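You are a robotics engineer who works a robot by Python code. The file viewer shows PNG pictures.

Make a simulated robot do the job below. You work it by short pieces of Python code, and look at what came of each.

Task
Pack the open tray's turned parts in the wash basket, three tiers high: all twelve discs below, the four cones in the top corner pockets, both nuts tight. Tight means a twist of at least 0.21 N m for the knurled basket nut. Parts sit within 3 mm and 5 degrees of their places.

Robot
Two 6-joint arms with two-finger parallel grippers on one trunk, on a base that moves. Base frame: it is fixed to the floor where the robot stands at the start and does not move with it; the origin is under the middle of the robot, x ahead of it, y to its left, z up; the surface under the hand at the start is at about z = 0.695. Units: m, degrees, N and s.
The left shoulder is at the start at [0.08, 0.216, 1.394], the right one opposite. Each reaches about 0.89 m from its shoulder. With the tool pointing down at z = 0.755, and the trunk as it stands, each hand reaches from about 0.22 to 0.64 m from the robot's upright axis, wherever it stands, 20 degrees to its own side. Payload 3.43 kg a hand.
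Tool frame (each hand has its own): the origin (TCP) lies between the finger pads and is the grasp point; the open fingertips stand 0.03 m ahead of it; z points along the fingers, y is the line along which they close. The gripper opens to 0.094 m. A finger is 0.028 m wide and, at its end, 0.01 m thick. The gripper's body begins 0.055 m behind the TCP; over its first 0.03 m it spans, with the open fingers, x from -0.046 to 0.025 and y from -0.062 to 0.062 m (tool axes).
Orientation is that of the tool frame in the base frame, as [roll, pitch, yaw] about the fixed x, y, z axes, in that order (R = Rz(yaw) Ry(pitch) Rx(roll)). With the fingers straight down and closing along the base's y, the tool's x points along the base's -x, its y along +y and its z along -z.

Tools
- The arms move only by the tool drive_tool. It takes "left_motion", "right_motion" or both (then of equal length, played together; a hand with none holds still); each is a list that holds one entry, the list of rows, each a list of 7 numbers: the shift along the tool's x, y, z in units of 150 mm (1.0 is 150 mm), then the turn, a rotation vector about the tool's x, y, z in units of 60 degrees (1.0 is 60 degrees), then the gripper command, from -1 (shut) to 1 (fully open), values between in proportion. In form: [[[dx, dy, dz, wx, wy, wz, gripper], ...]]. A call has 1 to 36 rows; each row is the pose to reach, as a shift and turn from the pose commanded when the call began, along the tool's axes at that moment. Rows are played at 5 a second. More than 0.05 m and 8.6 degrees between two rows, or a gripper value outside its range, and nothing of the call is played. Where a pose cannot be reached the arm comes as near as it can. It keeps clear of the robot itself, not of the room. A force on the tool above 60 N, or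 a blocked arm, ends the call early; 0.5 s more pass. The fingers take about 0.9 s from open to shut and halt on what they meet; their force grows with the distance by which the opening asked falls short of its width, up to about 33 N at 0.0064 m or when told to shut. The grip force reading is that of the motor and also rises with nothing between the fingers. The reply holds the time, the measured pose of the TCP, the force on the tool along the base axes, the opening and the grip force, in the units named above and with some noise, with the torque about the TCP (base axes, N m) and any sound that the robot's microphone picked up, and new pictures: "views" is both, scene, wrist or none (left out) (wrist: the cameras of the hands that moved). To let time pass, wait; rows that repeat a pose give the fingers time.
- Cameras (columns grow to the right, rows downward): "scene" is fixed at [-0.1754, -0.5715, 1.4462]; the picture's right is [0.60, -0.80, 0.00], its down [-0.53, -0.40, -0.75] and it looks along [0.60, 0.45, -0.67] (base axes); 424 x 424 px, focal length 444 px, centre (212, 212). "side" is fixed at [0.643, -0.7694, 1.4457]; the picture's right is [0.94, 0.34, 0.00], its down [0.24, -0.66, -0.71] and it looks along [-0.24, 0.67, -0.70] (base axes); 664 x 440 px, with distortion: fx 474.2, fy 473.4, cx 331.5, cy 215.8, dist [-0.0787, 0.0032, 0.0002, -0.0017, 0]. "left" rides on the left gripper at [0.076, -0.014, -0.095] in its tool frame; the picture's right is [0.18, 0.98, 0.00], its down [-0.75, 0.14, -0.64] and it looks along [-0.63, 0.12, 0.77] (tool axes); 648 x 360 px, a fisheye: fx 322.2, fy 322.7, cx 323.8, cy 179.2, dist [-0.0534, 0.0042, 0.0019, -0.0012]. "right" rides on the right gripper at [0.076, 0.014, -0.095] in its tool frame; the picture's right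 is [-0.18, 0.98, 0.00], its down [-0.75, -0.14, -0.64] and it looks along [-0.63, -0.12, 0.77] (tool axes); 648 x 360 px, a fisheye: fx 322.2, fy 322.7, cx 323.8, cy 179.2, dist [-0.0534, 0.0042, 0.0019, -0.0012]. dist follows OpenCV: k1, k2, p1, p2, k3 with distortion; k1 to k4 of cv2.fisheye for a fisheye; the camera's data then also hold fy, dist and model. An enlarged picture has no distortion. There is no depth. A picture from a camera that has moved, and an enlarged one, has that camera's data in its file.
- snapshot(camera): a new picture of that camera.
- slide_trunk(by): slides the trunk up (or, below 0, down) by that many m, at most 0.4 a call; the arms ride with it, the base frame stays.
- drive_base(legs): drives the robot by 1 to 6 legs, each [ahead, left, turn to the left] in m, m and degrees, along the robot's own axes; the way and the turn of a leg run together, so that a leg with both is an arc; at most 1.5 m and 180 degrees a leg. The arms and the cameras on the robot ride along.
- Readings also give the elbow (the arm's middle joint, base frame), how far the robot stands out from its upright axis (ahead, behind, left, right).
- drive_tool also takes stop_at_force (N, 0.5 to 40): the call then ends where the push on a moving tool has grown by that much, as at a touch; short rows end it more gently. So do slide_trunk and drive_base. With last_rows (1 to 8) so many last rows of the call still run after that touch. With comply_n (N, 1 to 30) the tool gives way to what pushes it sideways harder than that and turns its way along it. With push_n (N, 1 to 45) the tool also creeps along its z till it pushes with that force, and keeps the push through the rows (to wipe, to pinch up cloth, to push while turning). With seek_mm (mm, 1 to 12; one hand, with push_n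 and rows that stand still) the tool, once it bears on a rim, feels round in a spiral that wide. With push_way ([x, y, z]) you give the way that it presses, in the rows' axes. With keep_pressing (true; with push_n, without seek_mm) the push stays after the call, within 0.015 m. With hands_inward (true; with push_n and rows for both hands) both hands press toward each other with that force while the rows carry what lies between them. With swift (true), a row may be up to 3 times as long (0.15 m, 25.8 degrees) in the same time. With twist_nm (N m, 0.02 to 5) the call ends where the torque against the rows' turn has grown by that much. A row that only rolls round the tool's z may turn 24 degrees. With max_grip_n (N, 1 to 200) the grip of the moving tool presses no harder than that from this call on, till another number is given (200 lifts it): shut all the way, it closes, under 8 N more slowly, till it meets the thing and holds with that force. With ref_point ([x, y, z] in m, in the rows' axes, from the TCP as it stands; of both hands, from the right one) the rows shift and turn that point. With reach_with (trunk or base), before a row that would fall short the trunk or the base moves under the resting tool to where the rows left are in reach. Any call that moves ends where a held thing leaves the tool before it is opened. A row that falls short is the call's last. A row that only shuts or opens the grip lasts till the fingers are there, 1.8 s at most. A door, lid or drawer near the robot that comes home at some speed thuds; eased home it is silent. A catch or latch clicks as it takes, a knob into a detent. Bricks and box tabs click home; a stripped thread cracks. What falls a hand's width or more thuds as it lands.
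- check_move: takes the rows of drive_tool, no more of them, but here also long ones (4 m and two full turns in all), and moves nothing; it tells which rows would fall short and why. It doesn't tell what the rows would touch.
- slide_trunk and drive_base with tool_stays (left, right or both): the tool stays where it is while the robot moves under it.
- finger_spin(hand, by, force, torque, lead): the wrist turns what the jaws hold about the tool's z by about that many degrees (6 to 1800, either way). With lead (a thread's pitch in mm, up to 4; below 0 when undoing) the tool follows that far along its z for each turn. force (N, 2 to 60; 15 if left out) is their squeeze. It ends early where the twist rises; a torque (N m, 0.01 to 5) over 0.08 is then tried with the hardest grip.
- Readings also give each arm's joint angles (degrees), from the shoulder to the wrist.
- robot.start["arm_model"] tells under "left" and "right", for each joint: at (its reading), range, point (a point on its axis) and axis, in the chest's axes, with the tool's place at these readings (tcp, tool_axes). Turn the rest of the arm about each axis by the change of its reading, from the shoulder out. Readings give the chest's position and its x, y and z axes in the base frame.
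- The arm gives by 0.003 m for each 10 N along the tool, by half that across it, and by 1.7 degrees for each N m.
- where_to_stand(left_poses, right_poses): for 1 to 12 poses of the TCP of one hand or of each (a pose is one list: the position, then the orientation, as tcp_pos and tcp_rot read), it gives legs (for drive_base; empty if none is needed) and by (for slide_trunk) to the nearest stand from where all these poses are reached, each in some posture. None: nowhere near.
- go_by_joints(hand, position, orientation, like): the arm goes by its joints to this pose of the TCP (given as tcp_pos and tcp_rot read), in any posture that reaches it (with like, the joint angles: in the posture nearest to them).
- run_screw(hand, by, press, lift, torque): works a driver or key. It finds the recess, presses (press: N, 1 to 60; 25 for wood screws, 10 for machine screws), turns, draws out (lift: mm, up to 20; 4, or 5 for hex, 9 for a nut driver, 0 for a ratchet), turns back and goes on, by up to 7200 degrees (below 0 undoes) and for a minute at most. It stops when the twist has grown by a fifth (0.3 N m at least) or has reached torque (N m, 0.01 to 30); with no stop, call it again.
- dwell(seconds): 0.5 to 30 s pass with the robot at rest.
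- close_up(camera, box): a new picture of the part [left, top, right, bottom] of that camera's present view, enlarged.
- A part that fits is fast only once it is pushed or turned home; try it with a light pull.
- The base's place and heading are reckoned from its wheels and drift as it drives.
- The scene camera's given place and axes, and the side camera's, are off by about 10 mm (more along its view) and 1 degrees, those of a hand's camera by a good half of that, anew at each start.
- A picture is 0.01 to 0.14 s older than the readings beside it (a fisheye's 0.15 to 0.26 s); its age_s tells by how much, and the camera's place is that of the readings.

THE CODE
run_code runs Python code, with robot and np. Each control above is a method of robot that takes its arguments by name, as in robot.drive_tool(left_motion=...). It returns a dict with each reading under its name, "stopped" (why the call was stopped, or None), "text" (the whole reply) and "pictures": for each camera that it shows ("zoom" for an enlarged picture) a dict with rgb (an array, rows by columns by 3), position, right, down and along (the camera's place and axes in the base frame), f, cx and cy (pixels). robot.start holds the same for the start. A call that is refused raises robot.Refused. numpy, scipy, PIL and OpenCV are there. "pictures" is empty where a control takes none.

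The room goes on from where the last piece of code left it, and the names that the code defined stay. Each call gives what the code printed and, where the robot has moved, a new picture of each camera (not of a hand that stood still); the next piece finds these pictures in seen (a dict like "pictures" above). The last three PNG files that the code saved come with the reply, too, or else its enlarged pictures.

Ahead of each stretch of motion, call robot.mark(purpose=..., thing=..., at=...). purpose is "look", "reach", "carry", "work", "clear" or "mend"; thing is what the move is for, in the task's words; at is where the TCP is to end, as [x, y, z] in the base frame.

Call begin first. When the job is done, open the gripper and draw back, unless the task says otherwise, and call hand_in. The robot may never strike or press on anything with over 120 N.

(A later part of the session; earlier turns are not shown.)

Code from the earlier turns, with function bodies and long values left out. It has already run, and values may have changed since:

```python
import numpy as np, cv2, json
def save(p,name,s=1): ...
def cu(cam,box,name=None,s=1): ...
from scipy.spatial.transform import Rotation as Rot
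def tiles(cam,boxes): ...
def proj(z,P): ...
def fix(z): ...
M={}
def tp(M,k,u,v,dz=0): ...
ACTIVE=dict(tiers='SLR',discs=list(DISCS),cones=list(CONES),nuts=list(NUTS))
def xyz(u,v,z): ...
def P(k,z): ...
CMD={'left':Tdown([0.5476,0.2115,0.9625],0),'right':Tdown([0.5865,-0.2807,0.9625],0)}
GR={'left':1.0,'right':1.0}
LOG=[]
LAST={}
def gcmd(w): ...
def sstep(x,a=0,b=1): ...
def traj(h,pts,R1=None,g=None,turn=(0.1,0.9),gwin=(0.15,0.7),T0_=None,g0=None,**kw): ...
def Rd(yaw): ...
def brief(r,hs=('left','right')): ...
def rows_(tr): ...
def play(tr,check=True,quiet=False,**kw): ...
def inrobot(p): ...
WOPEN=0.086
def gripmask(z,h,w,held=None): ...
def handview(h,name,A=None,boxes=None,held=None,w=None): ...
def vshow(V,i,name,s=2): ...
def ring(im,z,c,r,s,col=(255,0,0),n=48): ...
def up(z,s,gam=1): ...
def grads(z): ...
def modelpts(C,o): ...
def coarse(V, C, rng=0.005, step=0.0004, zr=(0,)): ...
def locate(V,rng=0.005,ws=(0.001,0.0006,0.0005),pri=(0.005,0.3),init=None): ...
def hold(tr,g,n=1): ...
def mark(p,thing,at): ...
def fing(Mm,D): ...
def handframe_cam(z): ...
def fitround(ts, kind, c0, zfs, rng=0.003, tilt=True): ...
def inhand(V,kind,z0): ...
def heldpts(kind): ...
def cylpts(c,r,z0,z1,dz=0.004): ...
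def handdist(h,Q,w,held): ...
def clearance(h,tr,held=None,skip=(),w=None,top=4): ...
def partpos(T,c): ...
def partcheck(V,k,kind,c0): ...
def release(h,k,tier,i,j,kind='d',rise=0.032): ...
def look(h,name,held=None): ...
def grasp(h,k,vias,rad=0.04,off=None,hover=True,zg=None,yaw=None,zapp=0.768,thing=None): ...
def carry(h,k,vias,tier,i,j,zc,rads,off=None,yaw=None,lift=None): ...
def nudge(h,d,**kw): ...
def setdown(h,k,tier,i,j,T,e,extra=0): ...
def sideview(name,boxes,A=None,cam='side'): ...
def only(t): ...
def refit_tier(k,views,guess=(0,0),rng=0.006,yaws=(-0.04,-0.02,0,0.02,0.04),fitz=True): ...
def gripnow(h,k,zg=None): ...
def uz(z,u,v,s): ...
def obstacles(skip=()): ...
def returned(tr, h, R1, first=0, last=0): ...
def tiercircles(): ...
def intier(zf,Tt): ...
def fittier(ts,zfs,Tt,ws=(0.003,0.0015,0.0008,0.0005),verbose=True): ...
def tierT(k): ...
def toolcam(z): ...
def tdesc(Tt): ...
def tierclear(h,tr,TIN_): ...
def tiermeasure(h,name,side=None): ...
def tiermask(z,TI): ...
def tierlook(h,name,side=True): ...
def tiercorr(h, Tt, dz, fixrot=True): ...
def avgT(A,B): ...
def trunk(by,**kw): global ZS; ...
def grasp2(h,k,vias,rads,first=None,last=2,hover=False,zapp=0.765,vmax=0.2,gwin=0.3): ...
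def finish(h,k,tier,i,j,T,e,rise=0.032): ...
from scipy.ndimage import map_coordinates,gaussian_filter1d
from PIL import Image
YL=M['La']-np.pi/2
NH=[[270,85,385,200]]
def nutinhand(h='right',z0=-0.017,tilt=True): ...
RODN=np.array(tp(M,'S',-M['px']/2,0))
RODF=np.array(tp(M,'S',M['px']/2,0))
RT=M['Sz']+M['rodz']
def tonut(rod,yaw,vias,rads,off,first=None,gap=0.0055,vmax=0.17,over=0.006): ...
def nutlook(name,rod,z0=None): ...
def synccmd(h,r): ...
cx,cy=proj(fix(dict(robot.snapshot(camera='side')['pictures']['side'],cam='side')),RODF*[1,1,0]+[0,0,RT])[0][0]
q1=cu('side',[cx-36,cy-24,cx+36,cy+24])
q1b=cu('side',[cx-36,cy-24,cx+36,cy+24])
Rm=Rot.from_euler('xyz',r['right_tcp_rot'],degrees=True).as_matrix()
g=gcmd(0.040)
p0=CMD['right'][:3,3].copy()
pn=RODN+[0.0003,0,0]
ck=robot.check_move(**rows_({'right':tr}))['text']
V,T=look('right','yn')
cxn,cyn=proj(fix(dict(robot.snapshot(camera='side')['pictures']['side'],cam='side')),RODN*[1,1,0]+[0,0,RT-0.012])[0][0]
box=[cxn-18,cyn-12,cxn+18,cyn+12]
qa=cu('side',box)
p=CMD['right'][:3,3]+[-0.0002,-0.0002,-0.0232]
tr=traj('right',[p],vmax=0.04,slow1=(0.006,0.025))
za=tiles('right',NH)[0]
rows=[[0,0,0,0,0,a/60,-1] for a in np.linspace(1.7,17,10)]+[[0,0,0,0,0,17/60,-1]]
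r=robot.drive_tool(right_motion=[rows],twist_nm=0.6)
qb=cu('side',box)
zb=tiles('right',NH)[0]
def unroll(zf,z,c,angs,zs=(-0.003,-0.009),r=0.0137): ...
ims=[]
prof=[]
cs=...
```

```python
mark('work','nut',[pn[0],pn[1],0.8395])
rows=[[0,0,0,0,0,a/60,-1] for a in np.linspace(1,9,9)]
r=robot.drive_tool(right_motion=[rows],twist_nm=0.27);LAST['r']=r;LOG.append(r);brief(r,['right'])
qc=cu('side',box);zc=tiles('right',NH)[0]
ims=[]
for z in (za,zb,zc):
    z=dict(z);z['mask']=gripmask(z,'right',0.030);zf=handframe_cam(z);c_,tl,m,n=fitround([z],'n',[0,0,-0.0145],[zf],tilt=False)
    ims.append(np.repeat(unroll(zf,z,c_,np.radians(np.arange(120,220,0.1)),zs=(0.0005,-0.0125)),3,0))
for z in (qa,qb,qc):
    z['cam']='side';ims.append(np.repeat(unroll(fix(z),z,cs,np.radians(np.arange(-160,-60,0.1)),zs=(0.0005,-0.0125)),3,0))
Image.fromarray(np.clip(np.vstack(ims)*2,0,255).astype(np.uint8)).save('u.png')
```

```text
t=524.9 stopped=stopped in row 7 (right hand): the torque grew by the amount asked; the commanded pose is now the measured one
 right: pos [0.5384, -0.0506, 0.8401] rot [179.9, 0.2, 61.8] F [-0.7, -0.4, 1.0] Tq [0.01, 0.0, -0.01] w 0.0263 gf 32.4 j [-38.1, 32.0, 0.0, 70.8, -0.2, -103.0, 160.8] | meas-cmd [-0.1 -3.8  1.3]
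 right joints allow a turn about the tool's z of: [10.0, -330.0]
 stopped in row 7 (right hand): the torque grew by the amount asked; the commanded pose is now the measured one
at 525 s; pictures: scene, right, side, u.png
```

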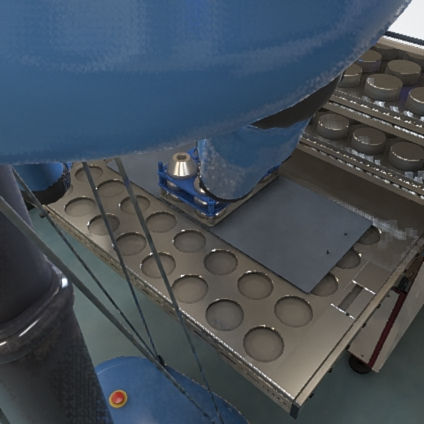

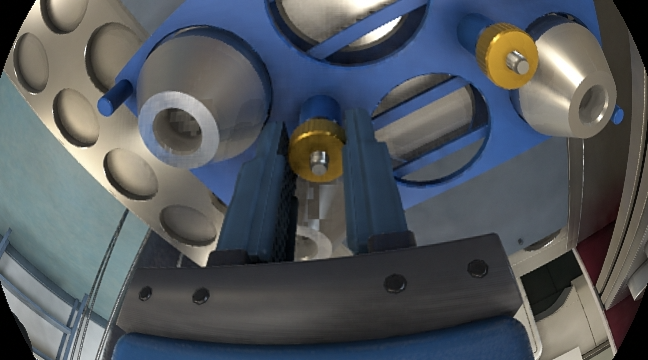

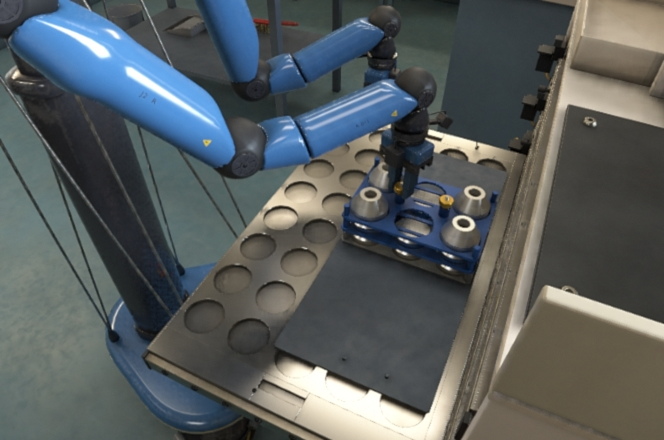

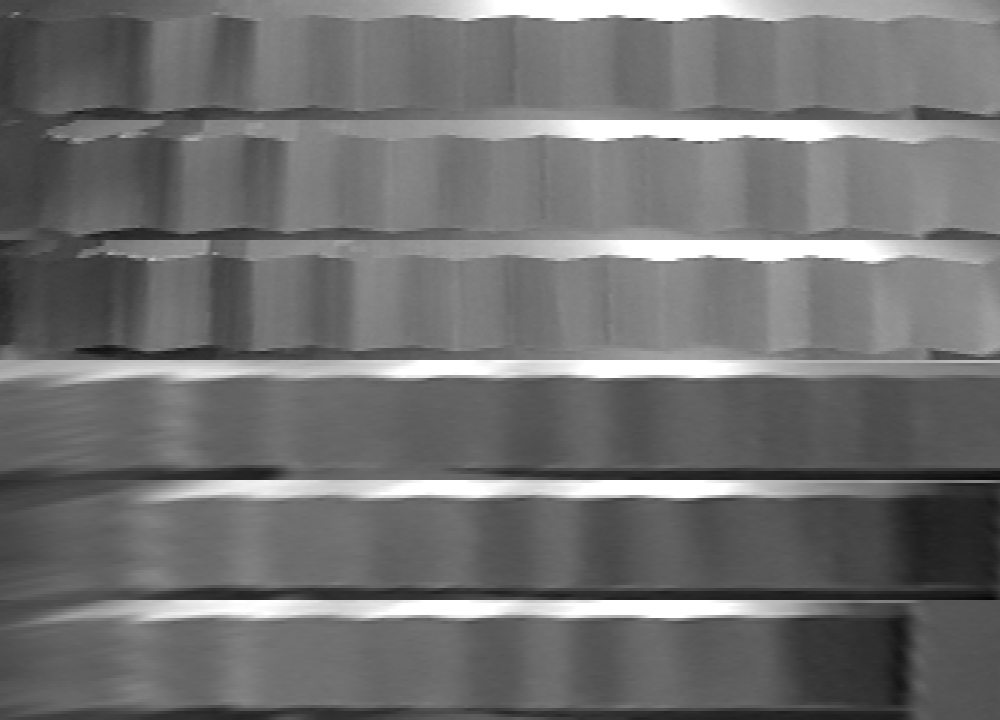

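```python
V,T=look('right','zn','n')
Rm=Rot.from_euler('xyz',r['right_tcp_rot'],degrees=True).as_matrix()
CMD['right']=np.eye(4);CMD['right'][:3,:3]=Rm;CMD['right'][:3,3]=T[:3,3];ACTIVE['nuts']=['nn','nf']
g=gcmd(0.040);GR['right']=g;p0=CMD['right'][:3,3].copy();pe=xyz(-0.03,-0.26,0.838)
tr=[(CMD['right'].copy(),g)]+traj('right',[[p0[0],p0[1],0.877],xyz(-0.005,-0.085,0.866),pe],None,gcmd(WOPEN),g0=g,rad=[0.006,0.04],vmax=0.14,slow0=(0.02,0.06),gwin=(0.6,1))
assert clearance('right',tr,top=6)>0.003
ck=robot.check_move(**rows_({'right':tr}))['text'];assert 'every row' in ck,ck
mark('clear','nut',pe)
r=play({'right':tr})
# knurl phase of both nuts now against before
qd=cu('side',box);qe=cu('side',[cx-36,cy-24,cx+36,cy+24]);ims=[]
for z in (qc,qd):
    z['cam']='side';ims.append(np.repeat(unroll(fix(z),z,cs,np.radians(np.arange(-160,-60,0.1)),zs=(0.0005,-0.0125)),3,0))
csf=cs+(RODF-RODN)
for z in (q1,q1b,qe):
    z['cam']='side';ims.append(np.repeat(unroll(fix(z),z,csf,np.radians(np.arange(-160,-60,0.1)),zs=(0.0005,-0.0125)),3,0))
Image.fromarray(np.clip(np.vstack(ims)*2,0,255).astype(np.uint8)).save('u.png')
q=cu('side',[325,150,510,290]);save(q,'f.png',2)
```

```text
zn peak 1.97 res 0.41 581 true [ 0.5382 -0.0468  0.8392] d mm [-0.77  4.09  0.69] rot deg [-0.11  0.02 -0.07]
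   true-cmd [-0.4 -0.   0.4] zaxis [-0.0004 -0.0072 -1.    ]
rows 16 clear: c01 3.7@0, nn 5.9@0, Lhub-1 8.8@0, rod-1 10.3@5, c02 16.0@0, Lplate 25.0@0
t=528.9 stopped=None
 right: pos [0.5277, -0.3117, 0.8388] rot [179.9, 0.3, 61.8] F [-0.6, -0.3, 0.6] Tq [0.04, 0.0, -0.02] w 0.0861 gf 0.0 j [-10.8, 9.6, 0.0, 104.6, -0.3, -114.3, 133.4] | meas-cmd [-1.8 -4.7  0.8]
 right joints allow a turn about the tool's z of: [30.0, -300.0]
at 529 s; pictures: scene, right, side, u.png, f.png
```

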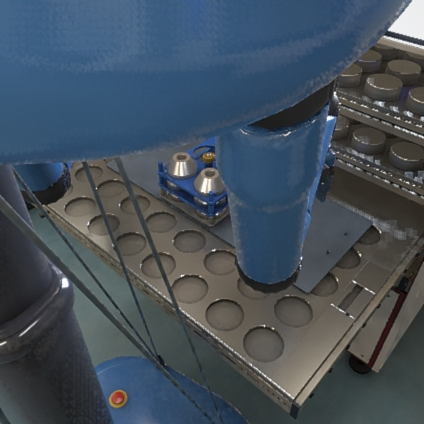

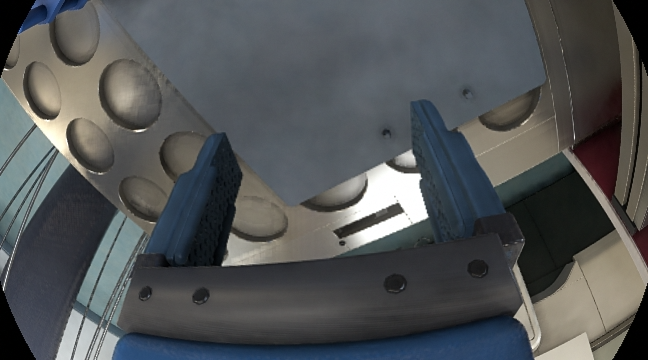

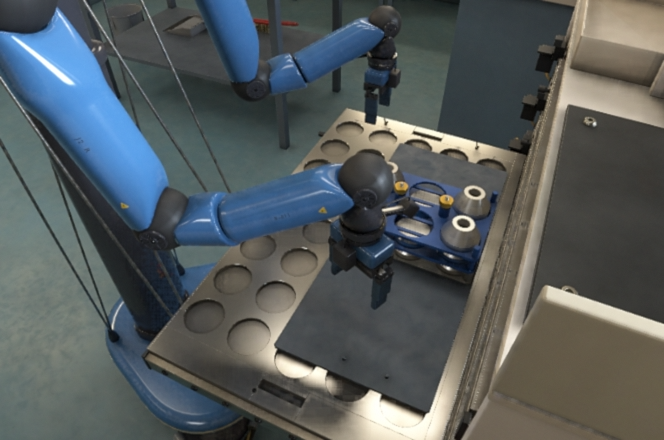

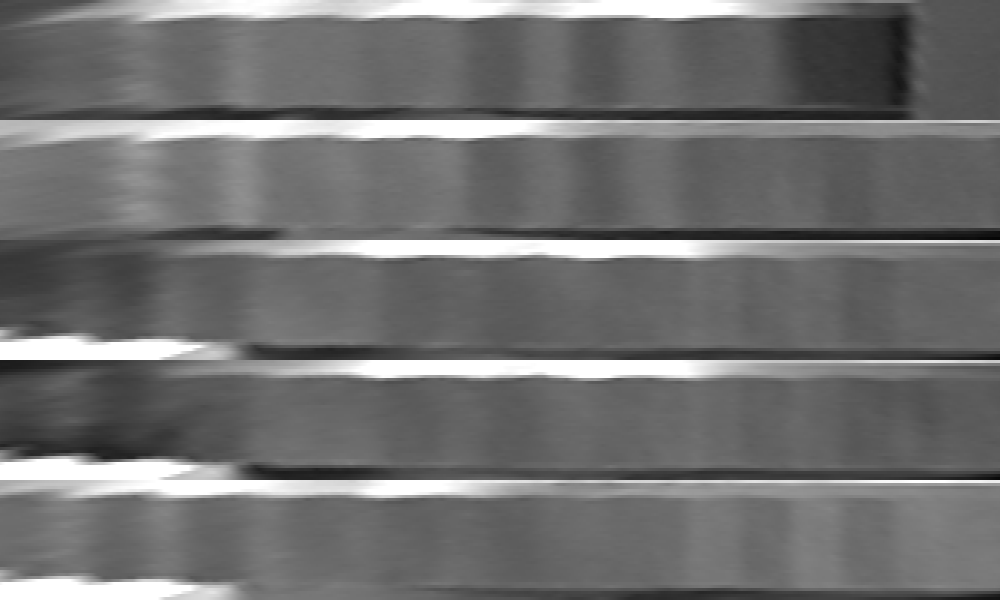

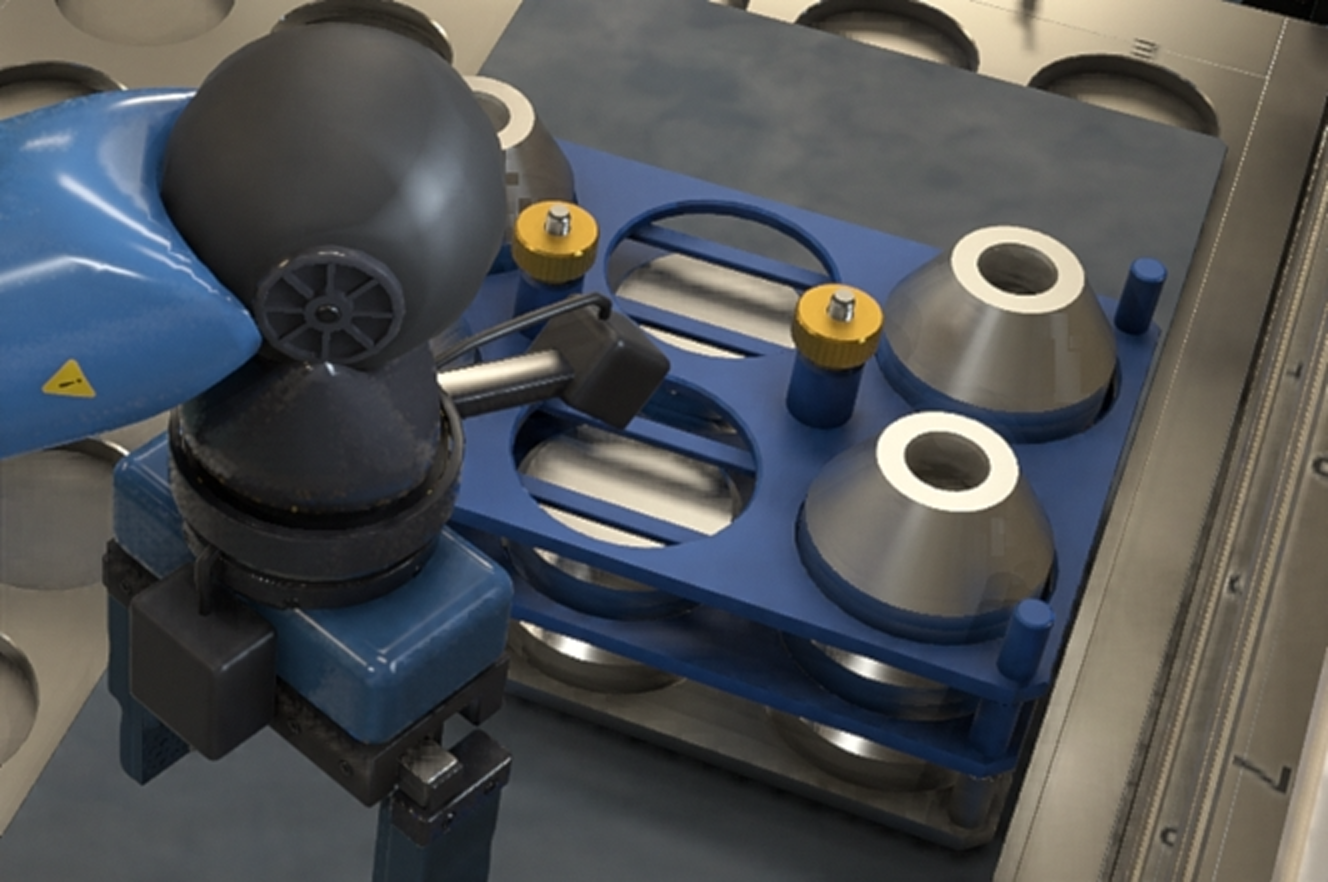

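```python
for k,cam,(i,j) in (('c12','side',(1,-1)),('c11','side',(1,1)),('c02','scene',(-1,-1)),('c01','scene',(-1,1))):
    c0=np.array(tp(M,'L',i*M['px'],j*M['py']/2));c0[2]=M['Lz']+0.0386
    u_,v_=proj(fix(dict(robot.snapshot(camera=cam)['pictures'][cam],cam=cam)),c0-[0,0,0.014])[0][0]
    z=cu(cam,[u_-32,v_-30,u_+32,v_+30]);z['cam']=cam
    c_,tl,m,n=fitround([z],'c',c0,[fix(z)]);print(k,cam,'off mm',np.round((c_-c0)*1000,1),'tilt',np.round(tl,1),'res %.2f'%m,n)
    if cam=='side': continue
    # also from the last hand picture
for k,(i,j) in (('c01',(-1,1)),('c02',(-1,-1)),('c11',(1,1)),('c12',(1,-1))):
    c0=np.array(tp(M,'L',i*M['px'],j*M['py']/2));print(k,'as placed',np.round((P(k,0)-c0)[:2]*1000,1))
vshow(V,0,'a.png',1);save(cu('scene',[145,135,245,235]),'b.png',2)
```

```text
c12 side off mm [-1.1  0.1 -0.4] tilt [ 0.  -0.1] res 0.08 58
c11 side off mm [-1.8  1.7 -0.7] tilt [0. 0.] res 0.06 58
c02 scene off mm [-1.1 -0.4 -0.3] tilt [0.2 0.2] res 0.17 60
c01 scene off mm [ 0.5 -0.7 -0.2] tilt [-0.1  0.1] res 0.08 60
c01 as placed [ 0.6 -0.6]
c02 as placed [-1.3 -0.5]
c11 as placed [-1.5  0.6]
c12 as placed [-0.8 -0.6]
at 529 s; pictures: a.png, b.png
```

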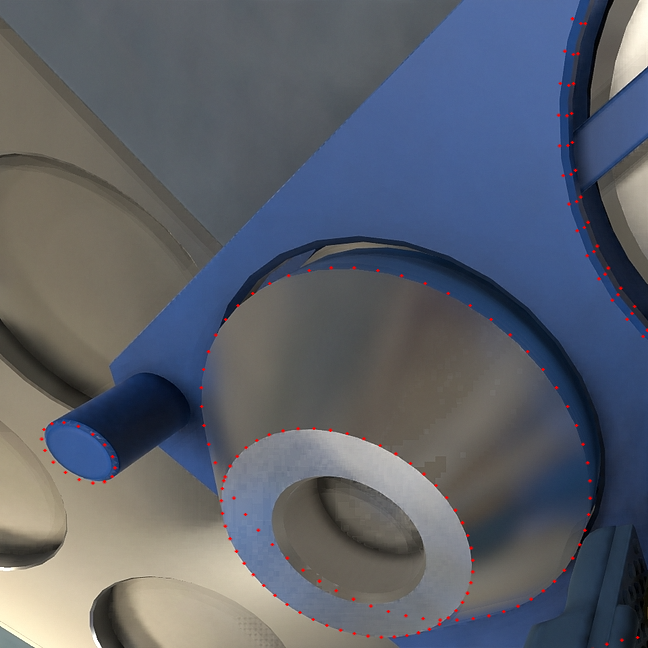

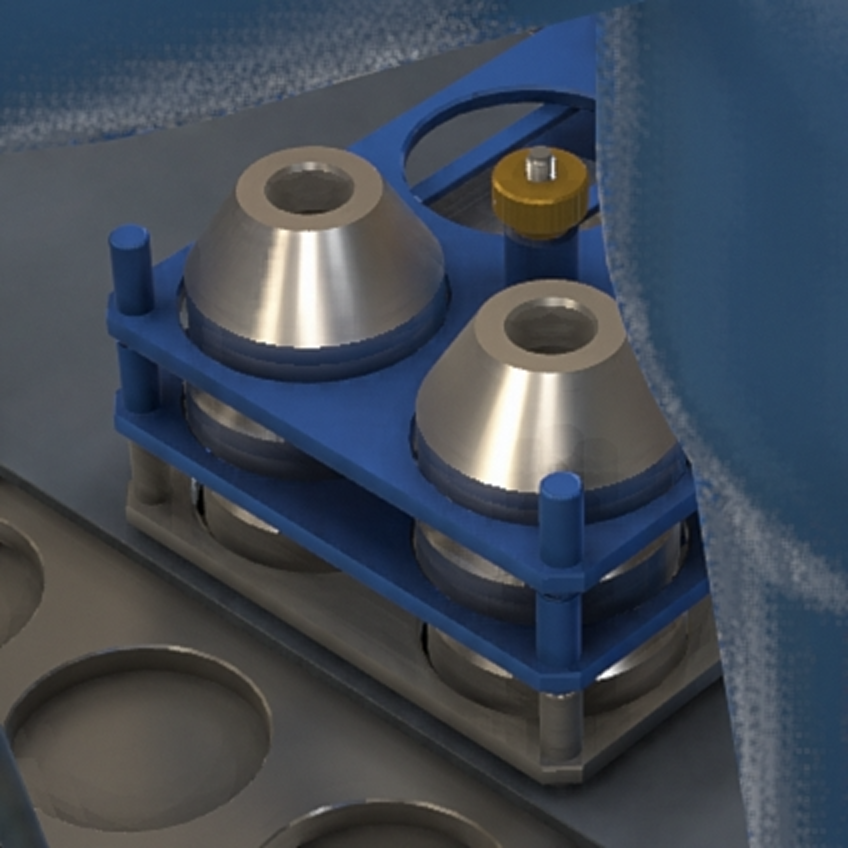

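Request:
hand_in()

```text
Handed in.
```

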